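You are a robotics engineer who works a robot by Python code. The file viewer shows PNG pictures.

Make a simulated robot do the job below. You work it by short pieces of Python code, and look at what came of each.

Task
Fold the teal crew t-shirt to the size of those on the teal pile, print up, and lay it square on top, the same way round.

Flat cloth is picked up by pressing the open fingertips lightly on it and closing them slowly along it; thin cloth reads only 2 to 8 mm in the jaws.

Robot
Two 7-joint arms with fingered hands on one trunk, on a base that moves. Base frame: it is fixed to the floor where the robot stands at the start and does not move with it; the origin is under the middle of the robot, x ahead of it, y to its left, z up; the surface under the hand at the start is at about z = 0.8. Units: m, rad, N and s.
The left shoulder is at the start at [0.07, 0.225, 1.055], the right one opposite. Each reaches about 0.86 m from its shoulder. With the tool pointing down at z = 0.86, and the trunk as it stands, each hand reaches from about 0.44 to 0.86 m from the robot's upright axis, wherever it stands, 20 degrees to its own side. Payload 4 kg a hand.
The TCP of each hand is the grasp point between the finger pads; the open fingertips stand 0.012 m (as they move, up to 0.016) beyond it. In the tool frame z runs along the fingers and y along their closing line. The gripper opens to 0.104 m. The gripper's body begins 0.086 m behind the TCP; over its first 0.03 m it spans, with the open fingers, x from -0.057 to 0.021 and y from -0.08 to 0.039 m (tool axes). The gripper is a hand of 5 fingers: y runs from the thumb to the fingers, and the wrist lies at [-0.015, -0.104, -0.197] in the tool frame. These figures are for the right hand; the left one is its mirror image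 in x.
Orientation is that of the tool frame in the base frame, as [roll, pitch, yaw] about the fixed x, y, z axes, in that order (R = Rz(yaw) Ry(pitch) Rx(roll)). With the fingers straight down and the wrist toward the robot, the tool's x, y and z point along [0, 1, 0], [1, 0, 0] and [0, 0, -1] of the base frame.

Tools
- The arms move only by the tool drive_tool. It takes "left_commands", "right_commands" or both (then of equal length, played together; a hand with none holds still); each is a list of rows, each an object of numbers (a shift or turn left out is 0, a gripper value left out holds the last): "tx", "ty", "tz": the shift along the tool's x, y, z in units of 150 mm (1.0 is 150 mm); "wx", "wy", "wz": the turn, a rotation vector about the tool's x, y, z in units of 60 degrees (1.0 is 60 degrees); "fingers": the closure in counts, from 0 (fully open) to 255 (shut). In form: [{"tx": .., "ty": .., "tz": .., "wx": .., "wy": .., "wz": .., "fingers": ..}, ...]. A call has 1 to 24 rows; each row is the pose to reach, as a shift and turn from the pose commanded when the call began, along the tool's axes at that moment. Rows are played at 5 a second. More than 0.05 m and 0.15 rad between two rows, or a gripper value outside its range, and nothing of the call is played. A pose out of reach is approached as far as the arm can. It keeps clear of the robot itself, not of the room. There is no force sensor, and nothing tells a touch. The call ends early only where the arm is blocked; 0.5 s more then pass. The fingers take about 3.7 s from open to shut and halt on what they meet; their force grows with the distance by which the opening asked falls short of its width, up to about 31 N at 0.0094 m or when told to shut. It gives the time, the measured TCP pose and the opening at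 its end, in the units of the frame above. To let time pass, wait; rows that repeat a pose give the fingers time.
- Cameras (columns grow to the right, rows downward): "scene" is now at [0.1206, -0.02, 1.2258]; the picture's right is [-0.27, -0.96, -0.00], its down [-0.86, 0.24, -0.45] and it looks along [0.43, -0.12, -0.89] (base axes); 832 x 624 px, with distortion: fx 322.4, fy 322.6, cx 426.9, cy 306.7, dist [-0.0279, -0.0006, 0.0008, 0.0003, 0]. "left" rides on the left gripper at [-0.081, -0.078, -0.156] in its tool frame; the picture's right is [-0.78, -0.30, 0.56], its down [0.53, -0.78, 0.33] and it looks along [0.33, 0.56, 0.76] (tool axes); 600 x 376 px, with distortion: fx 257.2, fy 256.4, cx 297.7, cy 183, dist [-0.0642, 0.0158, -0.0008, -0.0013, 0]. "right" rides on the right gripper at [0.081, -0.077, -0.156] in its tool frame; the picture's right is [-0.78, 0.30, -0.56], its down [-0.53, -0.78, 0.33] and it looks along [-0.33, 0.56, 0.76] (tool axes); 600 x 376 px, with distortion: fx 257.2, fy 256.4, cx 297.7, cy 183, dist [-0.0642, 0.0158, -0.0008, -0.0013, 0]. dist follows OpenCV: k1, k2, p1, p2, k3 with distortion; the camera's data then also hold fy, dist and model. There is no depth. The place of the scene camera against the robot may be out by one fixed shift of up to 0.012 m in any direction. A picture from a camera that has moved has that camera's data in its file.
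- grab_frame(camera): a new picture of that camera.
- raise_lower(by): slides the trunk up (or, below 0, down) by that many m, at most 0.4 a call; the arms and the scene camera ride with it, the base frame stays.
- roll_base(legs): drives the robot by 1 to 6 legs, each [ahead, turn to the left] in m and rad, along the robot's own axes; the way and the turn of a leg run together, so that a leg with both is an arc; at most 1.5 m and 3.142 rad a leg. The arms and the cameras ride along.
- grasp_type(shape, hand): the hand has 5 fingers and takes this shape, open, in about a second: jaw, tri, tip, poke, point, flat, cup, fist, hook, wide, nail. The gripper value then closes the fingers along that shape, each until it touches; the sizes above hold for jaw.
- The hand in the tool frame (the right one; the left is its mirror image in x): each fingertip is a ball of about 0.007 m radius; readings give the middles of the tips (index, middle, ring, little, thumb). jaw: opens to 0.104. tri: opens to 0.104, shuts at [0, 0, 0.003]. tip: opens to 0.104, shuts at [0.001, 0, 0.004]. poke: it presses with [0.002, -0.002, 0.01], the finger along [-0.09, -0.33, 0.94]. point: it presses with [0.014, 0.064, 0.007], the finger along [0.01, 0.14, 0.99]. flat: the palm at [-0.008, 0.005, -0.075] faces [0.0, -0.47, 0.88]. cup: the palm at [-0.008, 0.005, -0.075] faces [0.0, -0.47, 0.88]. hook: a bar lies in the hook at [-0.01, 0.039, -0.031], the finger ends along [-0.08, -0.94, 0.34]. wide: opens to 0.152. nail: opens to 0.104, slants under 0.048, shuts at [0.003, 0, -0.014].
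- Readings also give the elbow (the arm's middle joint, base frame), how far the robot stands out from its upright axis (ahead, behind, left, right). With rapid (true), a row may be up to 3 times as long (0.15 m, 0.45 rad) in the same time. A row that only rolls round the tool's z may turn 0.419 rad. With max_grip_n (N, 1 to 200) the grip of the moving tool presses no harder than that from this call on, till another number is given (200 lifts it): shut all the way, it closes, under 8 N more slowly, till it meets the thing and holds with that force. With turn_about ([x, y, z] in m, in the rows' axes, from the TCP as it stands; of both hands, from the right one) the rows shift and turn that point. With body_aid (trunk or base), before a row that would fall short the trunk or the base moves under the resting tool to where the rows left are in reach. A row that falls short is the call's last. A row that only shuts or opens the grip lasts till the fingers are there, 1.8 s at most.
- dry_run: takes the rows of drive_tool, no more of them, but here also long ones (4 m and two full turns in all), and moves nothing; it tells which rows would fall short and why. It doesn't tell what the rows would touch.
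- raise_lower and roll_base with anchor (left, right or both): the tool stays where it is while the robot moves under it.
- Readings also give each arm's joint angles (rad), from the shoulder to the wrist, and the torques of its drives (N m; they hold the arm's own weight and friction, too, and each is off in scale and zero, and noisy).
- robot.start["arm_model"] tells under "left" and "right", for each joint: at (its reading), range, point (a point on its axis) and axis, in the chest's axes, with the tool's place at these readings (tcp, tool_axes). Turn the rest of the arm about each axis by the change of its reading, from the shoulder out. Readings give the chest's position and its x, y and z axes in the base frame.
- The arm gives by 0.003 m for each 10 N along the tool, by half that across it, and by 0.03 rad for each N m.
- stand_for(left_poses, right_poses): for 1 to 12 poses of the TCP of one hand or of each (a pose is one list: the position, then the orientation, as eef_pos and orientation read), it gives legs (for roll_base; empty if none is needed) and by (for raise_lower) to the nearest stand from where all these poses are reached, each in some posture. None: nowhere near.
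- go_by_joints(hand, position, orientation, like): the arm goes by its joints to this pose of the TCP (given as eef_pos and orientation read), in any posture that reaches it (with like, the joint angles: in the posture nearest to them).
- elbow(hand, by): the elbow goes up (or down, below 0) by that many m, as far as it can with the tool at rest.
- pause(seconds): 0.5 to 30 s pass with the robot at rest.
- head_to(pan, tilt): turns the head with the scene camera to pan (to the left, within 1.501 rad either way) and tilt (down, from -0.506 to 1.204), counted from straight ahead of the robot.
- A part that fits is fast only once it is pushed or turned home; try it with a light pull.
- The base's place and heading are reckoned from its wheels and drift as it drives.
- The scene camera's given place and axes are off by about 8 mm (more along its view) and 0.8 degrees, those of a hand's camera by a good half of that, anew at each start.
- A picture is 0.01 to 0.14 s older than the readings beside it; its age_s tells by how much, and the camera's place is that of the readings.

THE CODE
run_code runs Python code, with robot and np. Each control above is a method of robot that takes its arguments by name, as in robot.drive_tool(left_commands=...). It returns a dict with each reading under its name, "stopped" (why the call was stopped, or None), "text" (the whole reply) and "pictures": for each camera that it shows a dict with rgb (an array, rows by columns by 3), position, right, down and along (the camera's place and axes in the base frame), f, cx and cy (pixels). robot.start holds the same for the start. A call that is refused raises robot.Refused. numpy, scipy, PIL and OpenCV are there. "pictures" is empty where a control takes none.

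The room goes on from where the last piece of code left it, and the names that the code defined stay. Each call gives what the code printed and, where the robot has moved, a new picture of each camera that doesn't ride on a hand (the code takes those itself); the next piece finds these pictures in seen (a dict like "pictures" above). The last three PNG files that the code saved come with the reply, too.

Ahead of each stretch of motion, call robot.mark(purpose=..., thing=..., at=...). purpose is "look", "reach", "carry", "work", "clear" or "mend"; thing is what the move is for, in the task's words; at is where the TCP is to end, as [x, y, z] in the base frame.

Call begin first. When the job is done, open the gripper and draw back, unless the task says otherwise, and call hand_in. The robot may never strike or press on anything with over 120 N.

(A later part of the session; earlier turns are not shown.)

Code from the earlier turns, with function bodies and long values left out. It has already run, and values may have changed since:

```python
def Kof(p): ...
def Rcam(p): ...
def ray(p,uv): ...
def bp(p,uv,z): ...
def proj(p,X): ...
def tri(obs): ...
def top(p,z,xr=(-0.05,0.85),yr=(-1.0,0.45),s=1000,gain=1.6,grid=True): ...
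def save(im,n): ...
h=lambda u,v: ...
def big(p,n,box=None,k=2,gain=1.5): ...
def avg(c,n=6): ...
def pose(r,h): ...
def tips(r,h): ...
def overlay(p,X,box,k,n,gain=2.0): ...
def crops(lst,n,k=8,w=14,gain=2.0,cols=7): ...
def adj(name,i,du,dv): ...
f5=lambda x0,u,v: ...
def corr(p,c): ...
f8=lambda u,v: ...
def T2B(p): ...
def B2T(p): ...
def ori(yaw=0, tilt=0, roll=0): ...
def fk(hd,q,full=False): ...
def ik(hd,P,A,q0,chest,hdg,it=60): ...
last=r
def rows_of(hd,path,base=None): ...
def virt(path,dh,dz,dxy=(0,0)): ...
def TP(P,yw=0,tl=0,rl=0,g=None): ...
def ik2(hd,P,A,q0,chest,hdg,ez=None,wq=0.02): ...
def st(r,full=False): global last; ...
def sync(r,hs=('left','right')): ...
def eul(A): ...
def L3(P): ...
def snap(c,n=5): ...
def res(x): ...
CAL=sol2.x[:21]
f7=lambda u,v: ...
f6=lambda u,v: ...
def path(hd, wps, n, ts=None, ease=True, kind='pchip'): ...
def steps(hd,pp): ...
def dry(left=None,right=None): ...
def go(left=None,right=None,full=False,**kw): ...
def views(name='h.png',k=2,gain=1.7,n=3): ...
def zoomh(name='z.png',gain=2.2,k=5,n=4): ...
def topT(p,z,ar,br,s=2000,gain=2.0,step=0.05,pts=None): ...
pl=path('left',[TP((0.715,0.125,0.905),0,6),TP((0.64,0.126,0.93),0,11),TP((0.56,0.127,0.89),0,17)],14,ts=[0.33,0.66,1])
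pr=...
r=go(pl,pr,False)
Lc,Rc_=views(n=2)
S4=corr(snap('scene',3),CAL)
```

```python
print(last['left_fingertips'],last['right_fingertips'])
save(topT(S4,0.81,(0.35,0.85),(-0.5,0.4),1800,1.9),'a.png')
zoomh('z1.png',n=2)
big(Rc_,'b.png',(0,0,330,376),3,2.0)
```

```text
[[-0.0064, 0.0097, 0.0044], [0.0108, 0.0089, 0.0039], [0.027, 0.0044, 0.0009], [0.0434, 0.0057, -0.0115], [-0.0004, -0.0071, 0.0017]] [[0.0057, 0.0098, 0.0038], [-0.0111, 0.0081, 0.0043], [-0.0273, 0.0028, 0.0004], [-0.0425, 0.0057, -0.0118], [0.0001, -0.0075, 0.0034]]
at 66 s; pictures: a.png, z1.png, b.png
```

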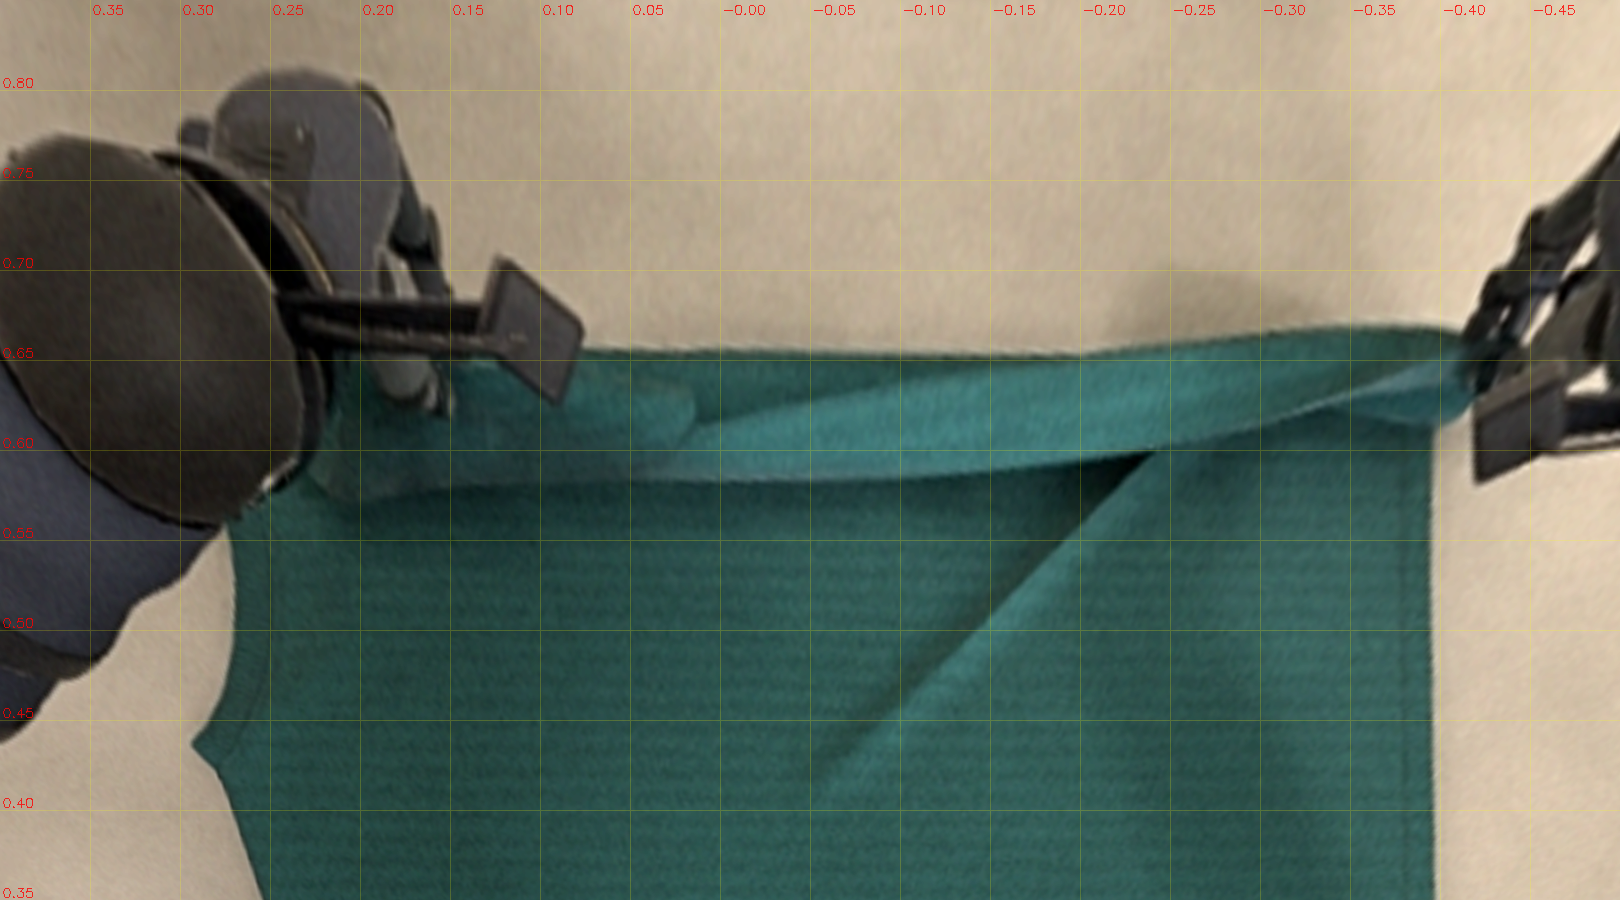

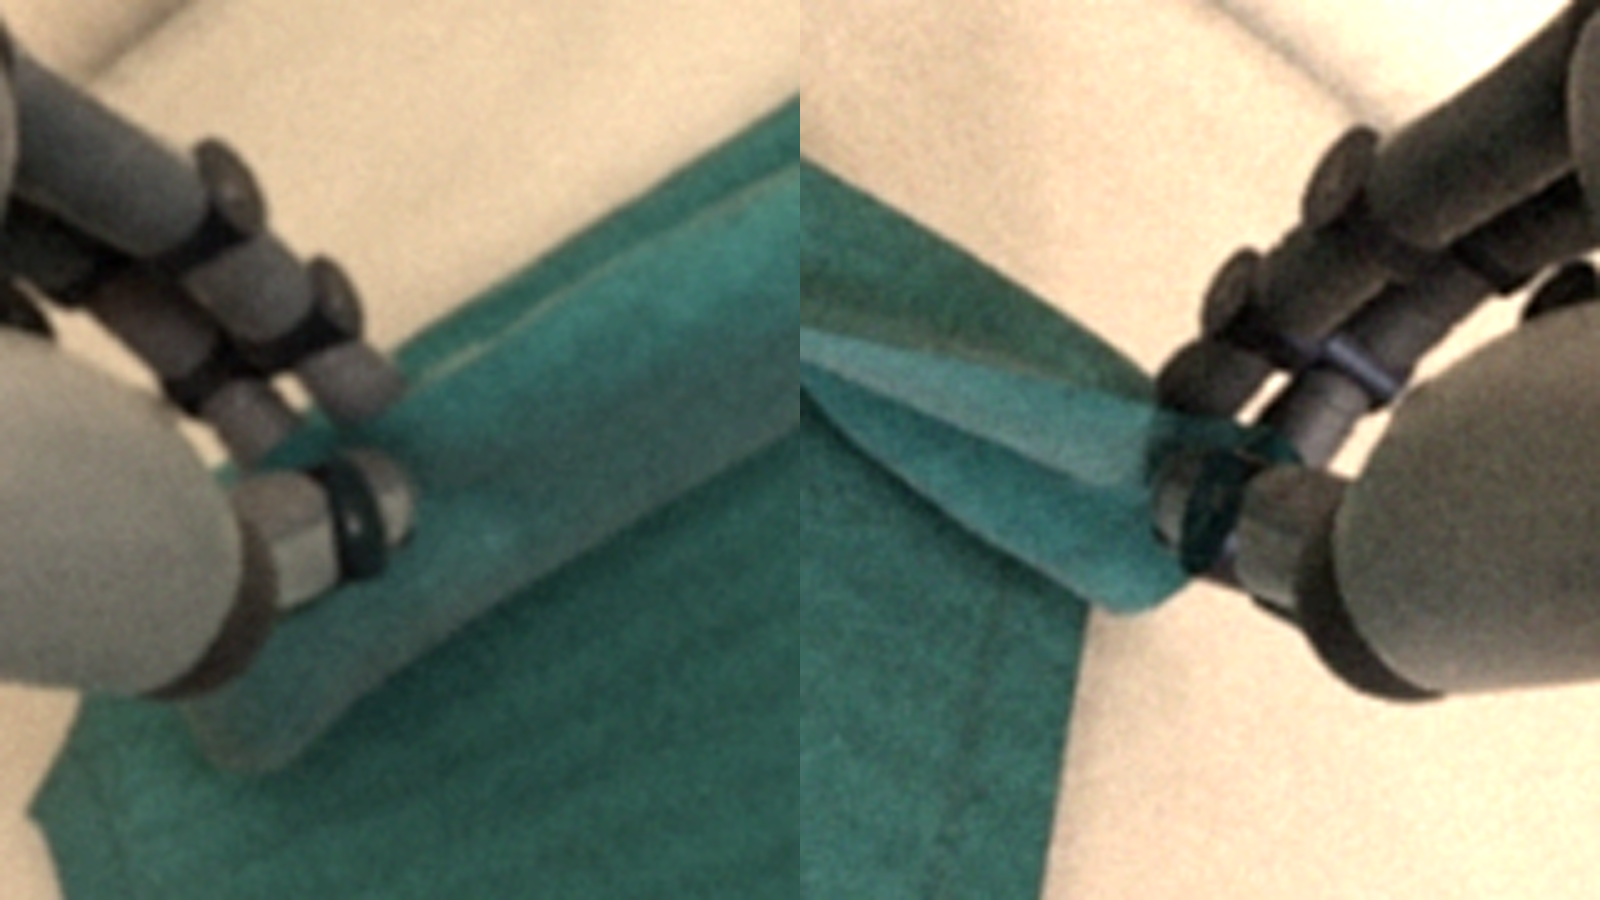

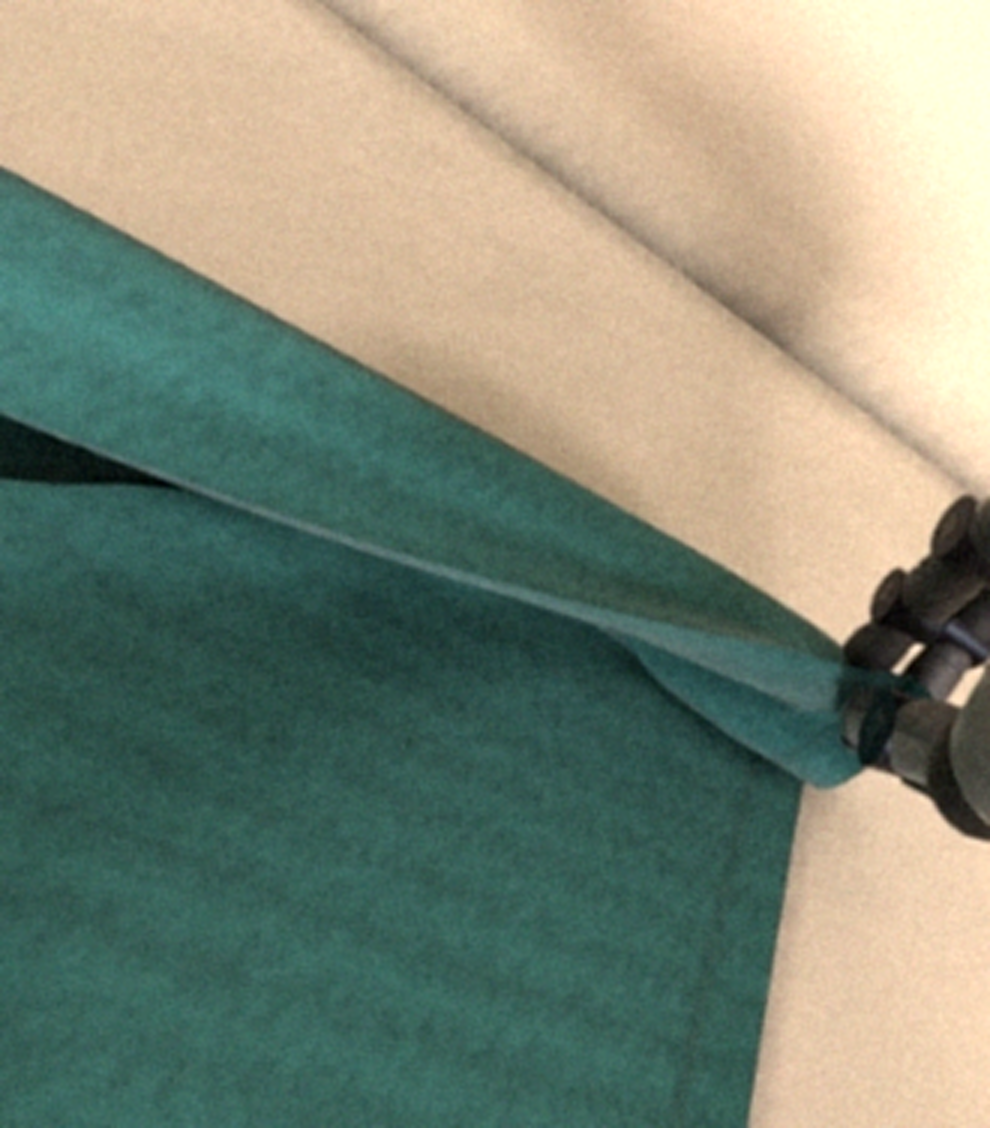

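```python
pl=path('left',[TP((0.545,0.128,0.88),0,19,g=253)],3,ease=False); pr=path('right',[TP((0.602,-0.389,0.855),0,30,g=253)],3,ease=False)
r=go(pl,pr,True)
r=robot.raise_lower(by=0.12,anchor='both'); st(r,True)
sync(r)
pl=path('left',[TP((0.50,0.13,0.835),0,30)],7); pr=path('right',[TP((0.592,-0.392,0.83),0,40)],7)
dry(pl,pr)
```

```text
t 66.8 stopped None base [-0.0025, 0.0005, -0.347] chest [0.0002, 0.0001, 1.1161]
  left T [0.5445 0.1275 0.8798] err [-0.5 -0.5 -0.2] [-0.002  0.004  0.   ] w 0.0 elbow [0.29 0.42 0.94] q [0.597, 0.86, -0.782, 2.316, 0.18, -1.552, 1.143]
     tips [[-0.0064, 0.0036, 0.0055], [0.0121, 0.0023, 0.0049], [0.0266, 0.0005, 0.0004], [0.0415, 0.0014, -0.0117], [0.0004, -0.0086, 0.0048]] tq [9.46, 4.48, 6.45, 4.05, -0.95, 0.05, -0.04]
  right T [ 0.602  -0.389   0.8552] err [-0.   0.   0.2] [-0.003  0.002  0.001] w 0.0 elbow [ 0.13 -0.53  1.01] q [0.944, 1.04, -1.187, 1.744, 0.279, -0.552, 1.087]
     tips [[0.0046, 0.0046, 0.0054], [-0.0134, 0.0038, 0.0056], [-0.0269, -0.0003, 0.0003], [-0.0433, 0.0019, -0.0118], [-0.0008, -0.0058, 0.004]] tq [13.79, 6.21, 7.92, 1.69, -0.6, 0.57, 0.02]
t 69.2 stopped None base [-0.0025, 0.0005, -0.347] chest [0.0003, -0.0, 1.2348]
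  left T [0.5449 0.1269 0.8788] err [-0.1 -1.1 -1.2] [-0.004  0.005 -0.001] w 0.0 elbow [0.25 0.42 1.02] q [0.393, 0.834, -0.902, 2.122, -0.103, -1.281, 1.281]
     tips [[-0.0057, 0.0061, 0.005], [0.0119, 0.0031, 0.0059], [0.0271, 0.0002, -0.0004], [0.0415, 0.0014, -0.0117], [-0.0014, -0.0055, 0.0042]] tq [8.93, 5.19, 6.04, 4.98, -0.93, -0.33, -0.12]
  right T [ 0.6022 -0.3891  0.8541] err [ 0.2 -0.1 -0.9] [-0.002  0.002  0.   ] w 0.0 elbow [ 0.13 -0.5   1.07] q [0.674, 0.881, -1.079, 1.506, -0.113, -0.386, 1.286]
     tips [[0.0072, 0.0046, 0.0049], [-0.013, 0.0015, 0.0032], [-0.0269, -0.0003, 0.0003], [-0.0433, 0.0019, -0.0118], [0.0007, -0.0044, 0.0045]] tq [14.75, 7.2, 6.47, 2.88, -0.3, 0.19, -0.08]
every row is in reach
left max step [0.011 0.035]
right max step [0.005 0.031]
at 69 s; pictures: scene
```

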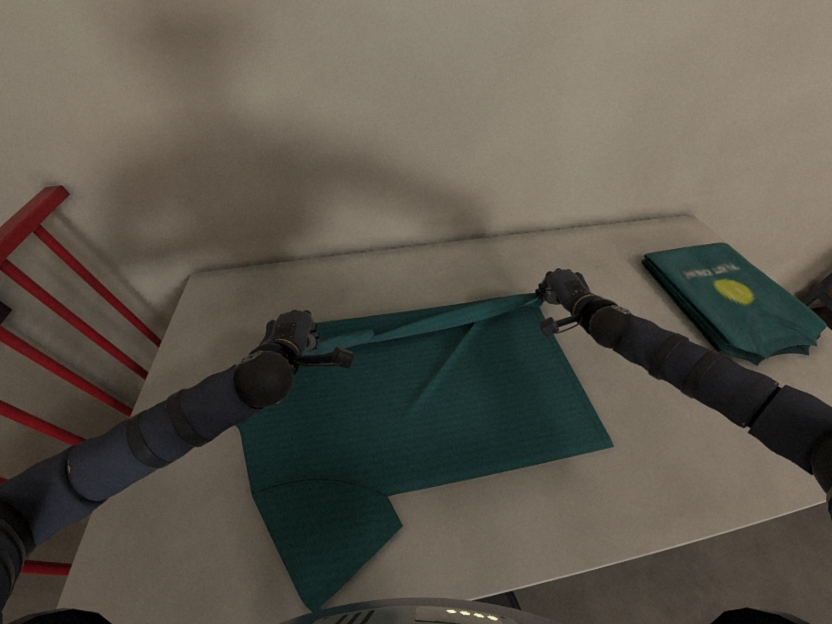

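```python
robot.mark(purpose="work",thing="fold the far side of the teal t-shirt in",at=L3(pl[-1][0]))
r=go(pl,pr,True)
Lc,Rc_=views(n=2)
S4=corr(snap('scene',3),CAL); save(topT(S4,0.81,(0.35,0.85),(-0.5,0.4),1800,1.9),'a.png')
```

```text
t 71.0 stopped None base [-0.0025, 0.0005, -0.347] chest [0.0001, -0.0, 1.2349]
  left T [0.5    0.1302 0.8362] err [-0.   0.2  1.2] [ 0.003 -0.008  0.   ] w 0.0 elbow [0.19 0.43 1.  ] q [0.15, 0.824, -0.979, 2.105, -0.627, -1.204, 1.529]
     tips [[-0.0057, 0.0061, 0.005], [0.0119, 0.0031, 0.0059], [0.0271, 0.0002, -0.0004], [0.0415, 0.0014, -0.0117], [-0.0014, -0.0055, 0.0042]] tq [5.05, 5.39, 5.07, 6.22, -1.02, -0.54, -0.13]
  right T [ 0.5913 -0.3913  0.8311] err [-0.7  0.7  1.1] [-0.    -0.001  0.003] w 0.0 elbow [ 0.09 -0.45  0.99] q [0.295, 0.689, -0.59, 1.438, -0.639, -0.176, 1.422]
     tips [[0.0072, 0.0046, 0.0049], [-0.013, 0.0015, 0.0032], [-0.0269, -0.0003, 0.0003], [-0.0433, 0.0019, -0.0118], [0.0007, -0.0044, 0.0045]] tq [12.19, 7.06, 5.86, 4.45, -0.31, 0.17, -0.09]
at 71 s; pictures: scene, h.png, a.png
```

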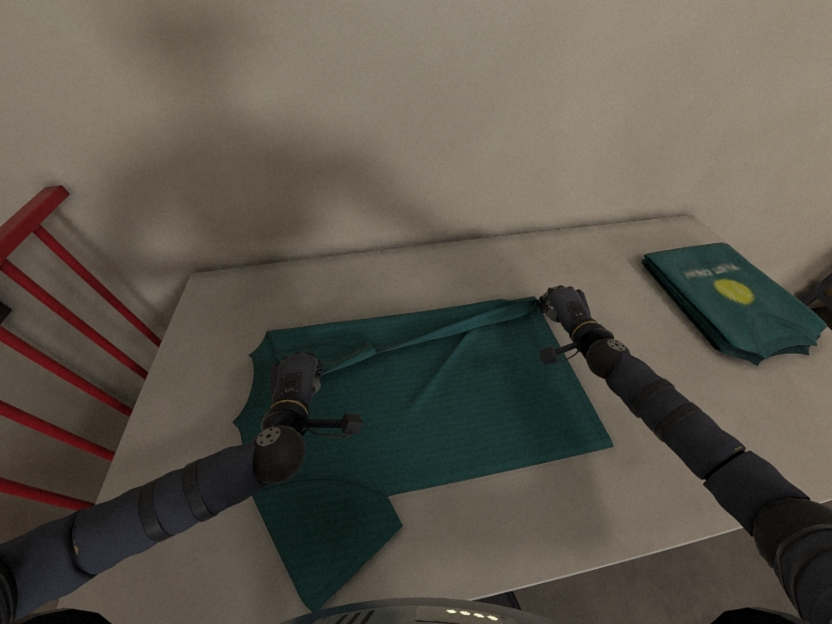

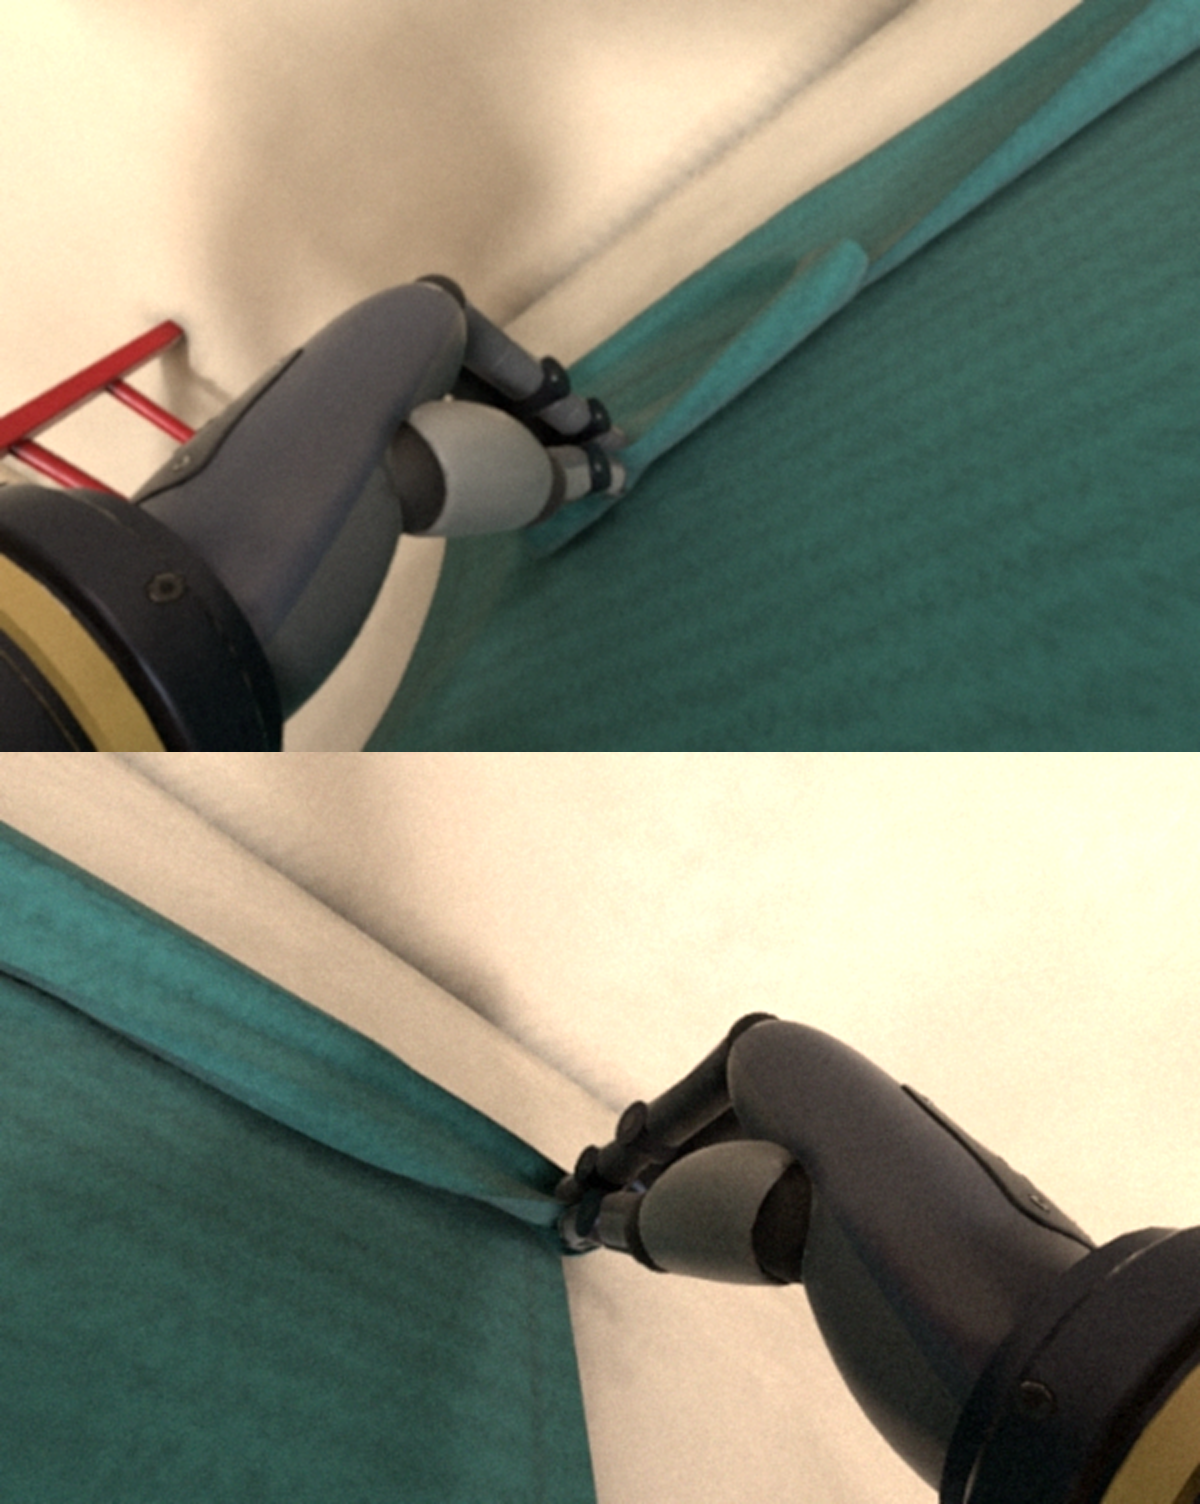

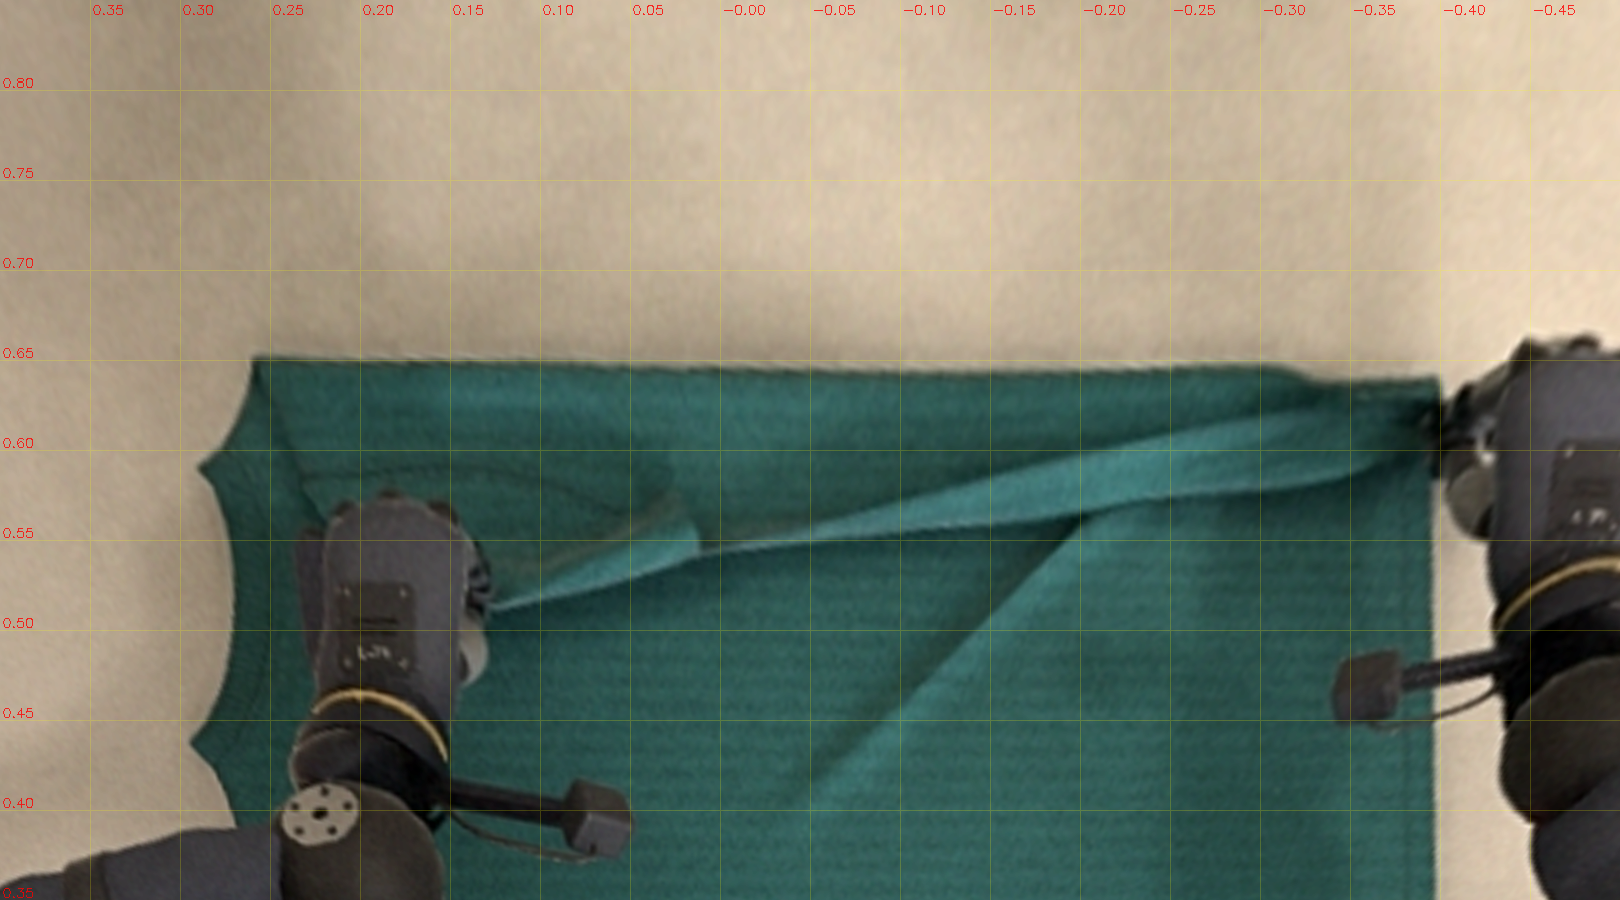

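```python
robot.mark(purpose="clear",thing="far side of the teal t-shirt",at=L3(T2B((0.485,0.13,0.836))))
pl=path('left',[TP((0.487,0.13,0.835),0,24,g=175)],7,ease=False); pr=path('right',[TP((0.583,-0.390,0.834),0,30,g=175)],7,ease=False)
r=go(pl,pr,True)
Lc,Rc_=views(n=2)
S4=corr(snap('scene',3),CAL); save(topT(S4,0.81,(0.35,0.85),(-0.5,0.4),1800,1.9),'a.png')
```

```text
t 73.1 stopped None base [-0.0025, 0.0005, -0.347] chest [0.0002, -0.0, 1.2351]
  left T [0.487 0.131 0.836] err [0. 1. 1.] [ 0.005 -0.007 -0.002] w 0.0335 elbow [0.2  0.43 1.01] q [0.178, 0.848, -0.981, 2.159, -0.471, -1.253, 1.463]
     tips [[-0.0058, 0.0238, 0.0038], [0.0112, 0.0236, 0.0046], [0.0276, 0.024, 0.0003], [0.043, 0.0259, -0.0121], [0.0, -0.0241, 0.0028]] tq [5.91, 5.02, 4.68, 5.85, -0.91, -0.22, -0.06]
  right T [ 0.5832 -0.3898  0.8349] err [0.2 0.2 0.9] [ 0.001 -0.003  0.   ] w 0.032 elbow [ 0.11 -0.5   1.05] q [0.559, 0.88, -0.995, 1.522, -0.218, -0.365, 1.332]
     tips [[0.0056, 0.0232, 0.0042], [-0.0117, 0.0228, 0.0042], [-0.0268, 0.0243, -0.0007], [-0.042, 0.0249, -0.0124], [-0.0001, -0.0246, 0.0025]] tq [12.95, 7.61, 5.9, 3.89, -0.37, 0.24, -0.06]
at 73 s; pictures: scene, h.png, a.png
```

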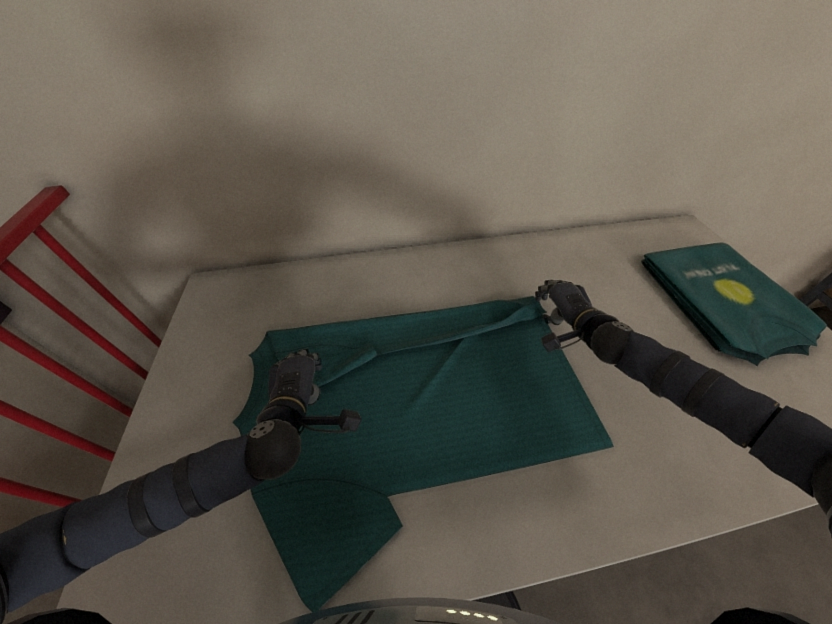

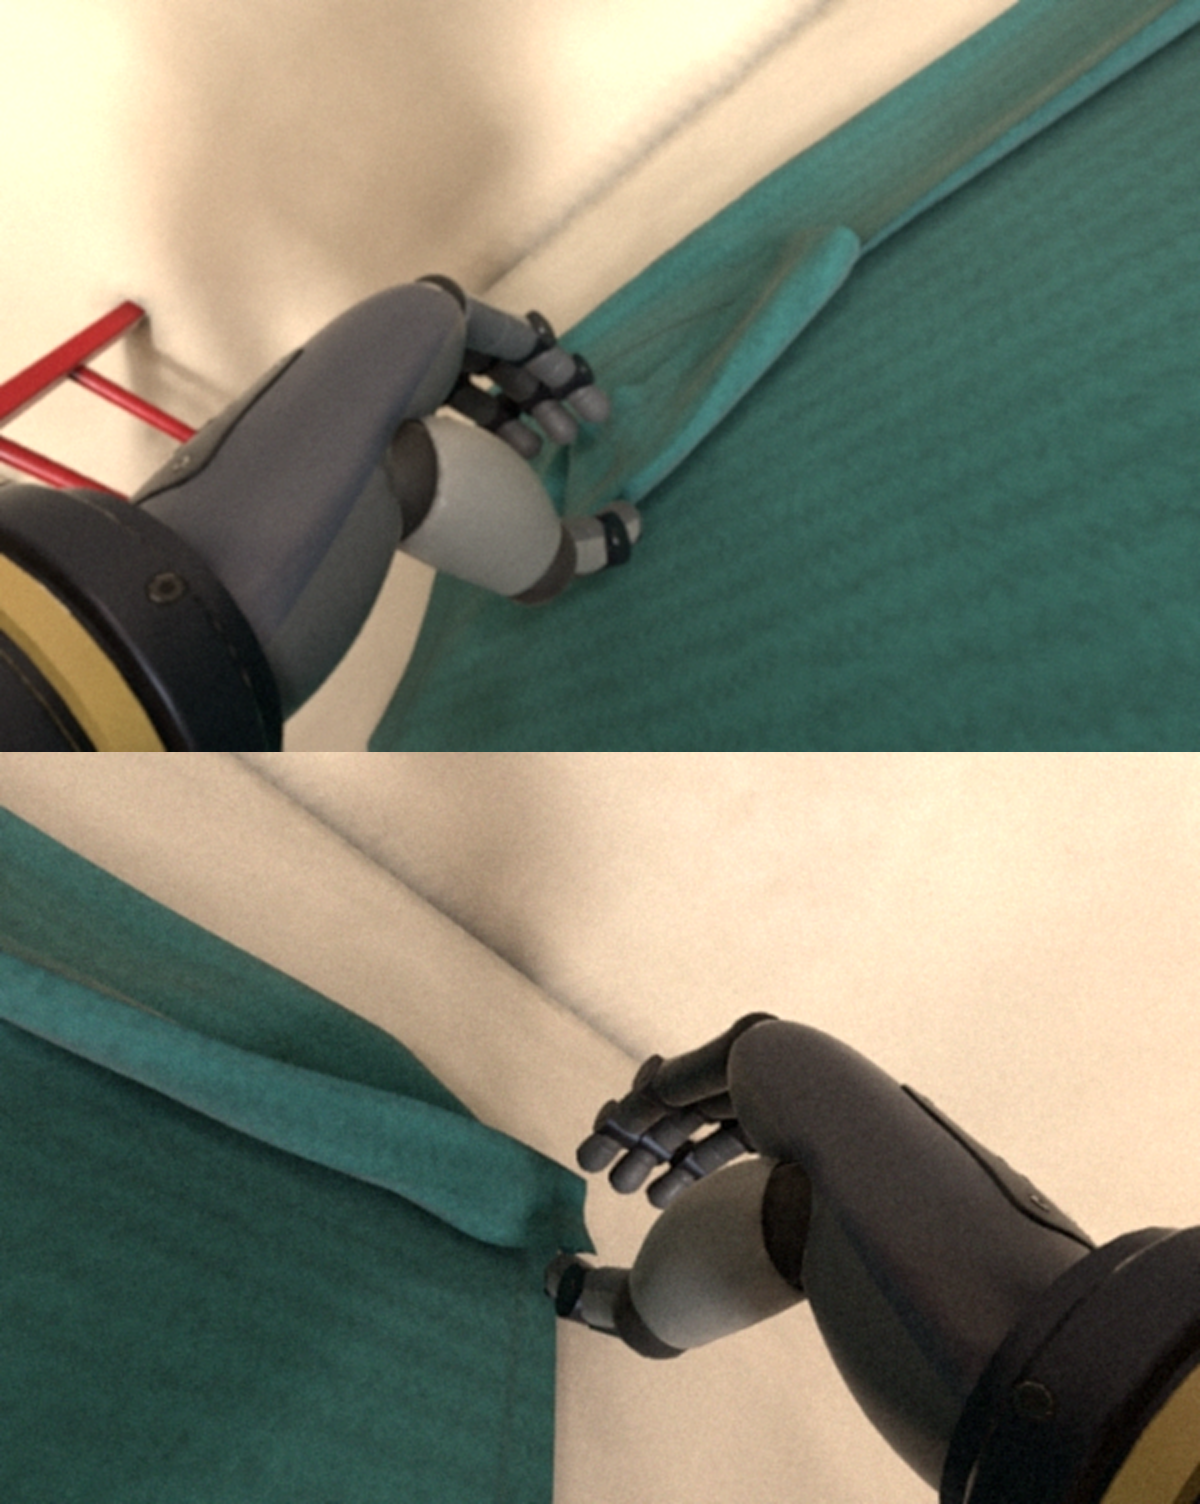

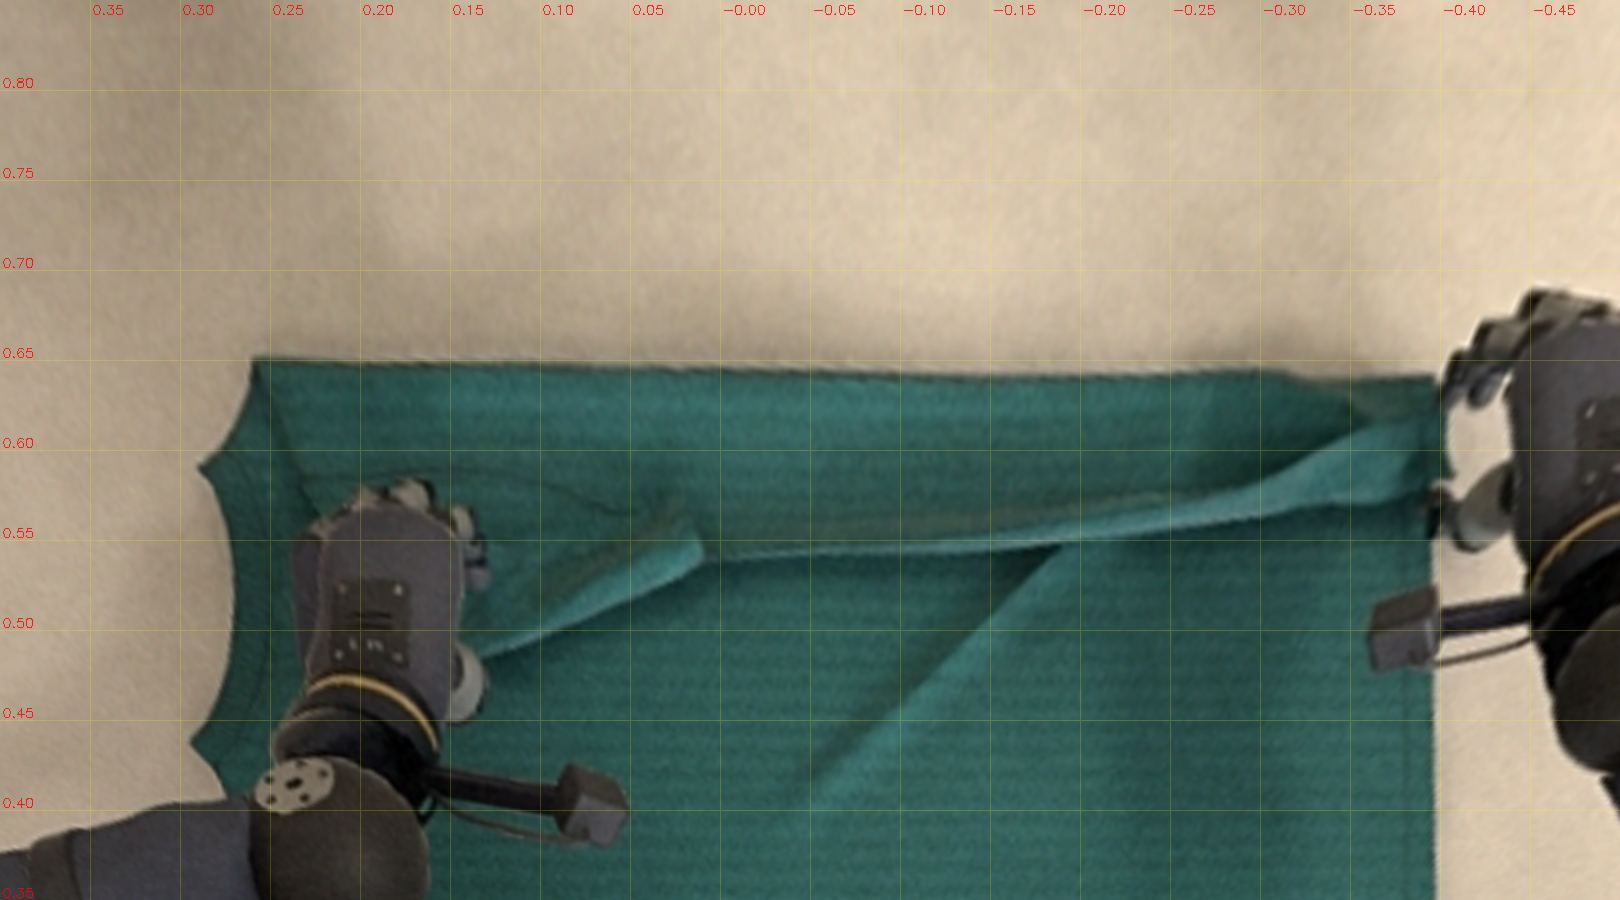

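```python
ps=zoomh('z1.png',n=4)
save(np.hstack([topT(ps[0],0.81,(0.43,0.67),(-0.02,0.25),3000),topT(ps[1],0.81,(0.48,0.72),(-0.45,-0.18),3000)]),'a.png')
print(B2T(tips(r,'left')),B2T(tips(r,'right')),B2T(ps[0]['position']),B2T(ps[1]['position']))
```

```text
Traceback (most recent call last):
  File "code33", line 3, in <module>
    save(np.hstack([topT(ps[0],0.81,(0.43,0.67),(-0.02,0.25),3000),topT(ps[1],0.81,(0.48,0.72),(-0.45,-0.18),3000)]),'a.png')
         ~~~~~~~~~^^^^^^^^^^^^^^^^^^^^^^^^^^^^^^^^^^^^^^^^^^^^^^^^^^^^^^^^^^^^^^^^^^^^^^^^^^^^^^^^^^^^^^^^^^^^^^^^^^
ValueError: all the input array dimensions except for the concatenation axis must match exactly, but along dimension 0, the array at index 0 has size 721 and the array at index 1 has size 720
at 73 s; pictures: z1.png
```

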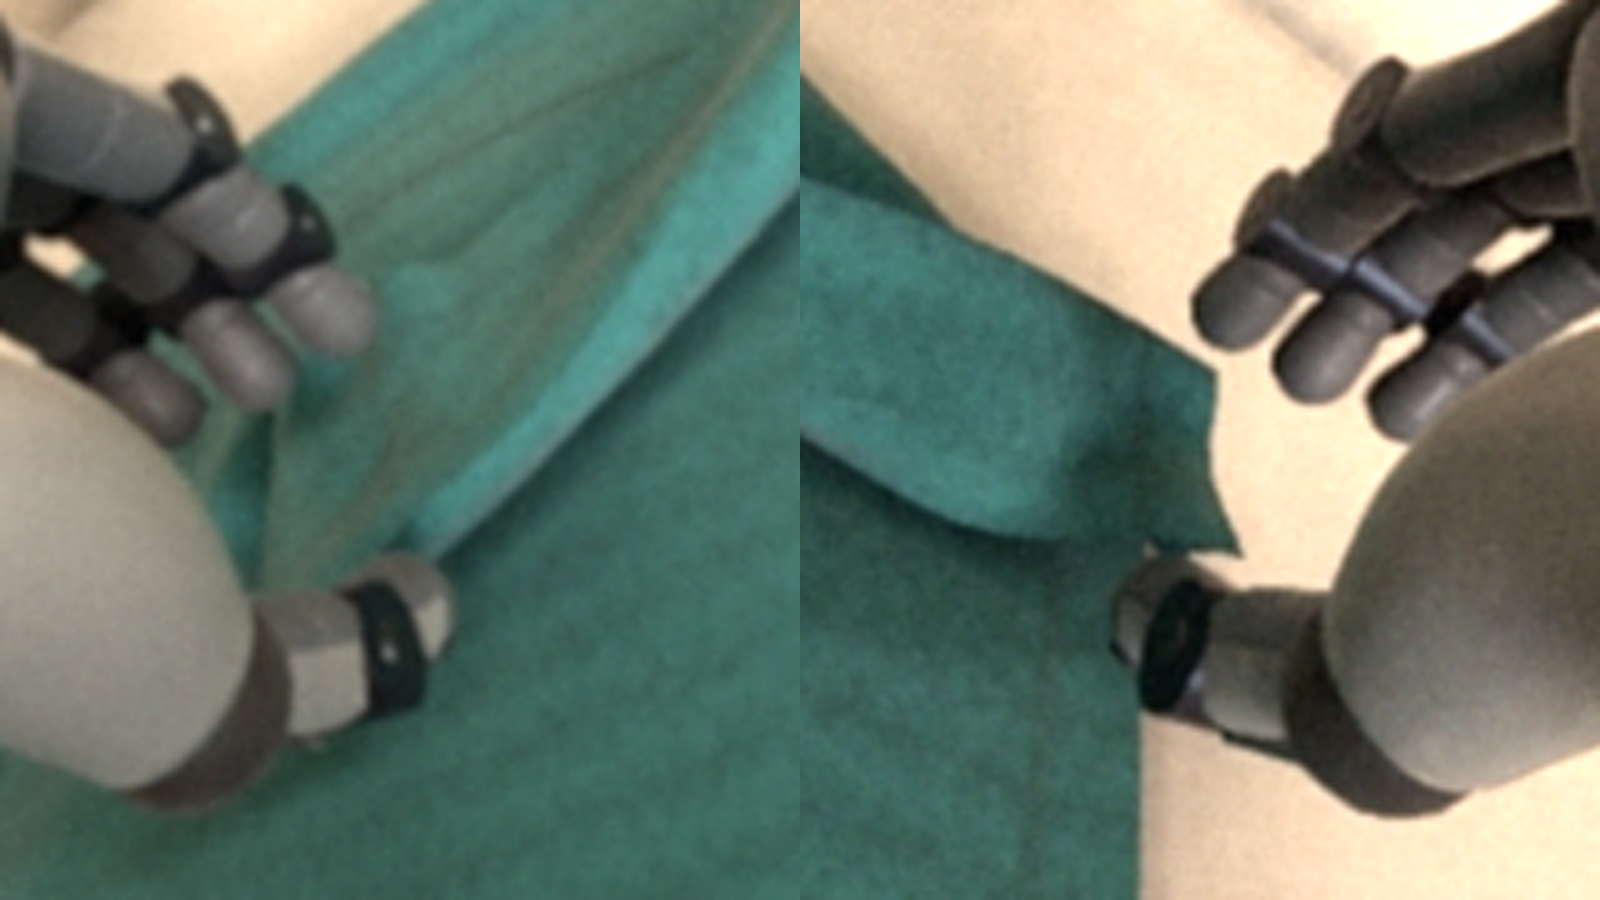

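```python
robot.mark(purpose="work",thing="stroke the far flap of the teal t-shirt flat",at=L3(T2B((0.40,0.125,0.86))))
ts=[0.25,0.4,0.82,1]
pl=path('left',[TP((0.508,0.125,0.842),0,-4),TP((0.508,0.122,0.8235),0,-11),TP((0.415,0.122,0.8215),0,-11),TP((0.40,0.122,0.865),0,-6)],20,ts=ts,ease=False)
pr=path('right',[TP((0.598,-0.372,0.845),0,-2),TP((0.597,-0.366,0.8245),0,-11),TP((0.505,-0.366,0.8215),0,-11),TP((0.49,-0.366,0.865),0,-6)],20,ts=ts,ease=False)
dry(pl,pr)
```

```text
every row is in reach
left max step [0.017 0.127]
right max step [0.017 0.142]
at 73 s; pictures: scene
```

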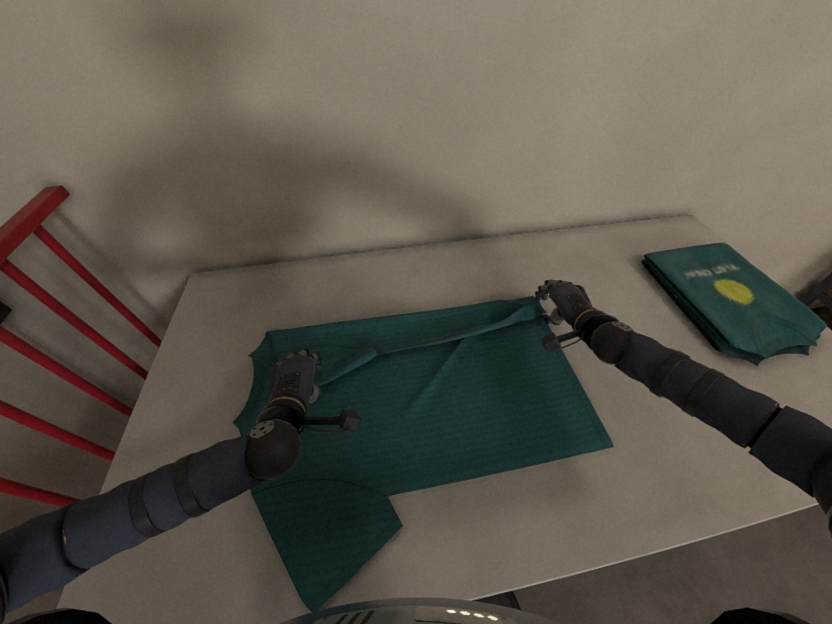

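```python
r=go(pl[:12],pr[:12])
ps=zoomh('z1.png',n=2)
S4=corr(snap('scene',3),CAL); save(topT(S4,0.81,(0.35,0.85),(-0.5,0.4),1800,1.9),'a.png')
```

```text
t 76.1 stopped None base [-0.0025, 0.0005, -0.347] chest [-0.0005, 0.0, 1.2358]
  left T [0.4698 0.1227 0.8237] err [-0.4  0.7  1.7] [-0.001 -0.007  0.002] w 0.0337 elbow [0.26 0.41 1.02] q [0.431, 0.796, -0.881, 2.061, 0.414, -1.466, 1.136]
  right T [ 0.5592 -0.3637  0.8238] err [-0.4  0.2  1.6] [ 0.002 -0.009  0.   ] w 0.0321 elbow [ 0.22 -0.49  1.15] q [1.237, 0.77, -1.667, 1.351, 1.127, -0.796, 0.6]
at 76 s; pictures: scene, z1.png, a.png
```

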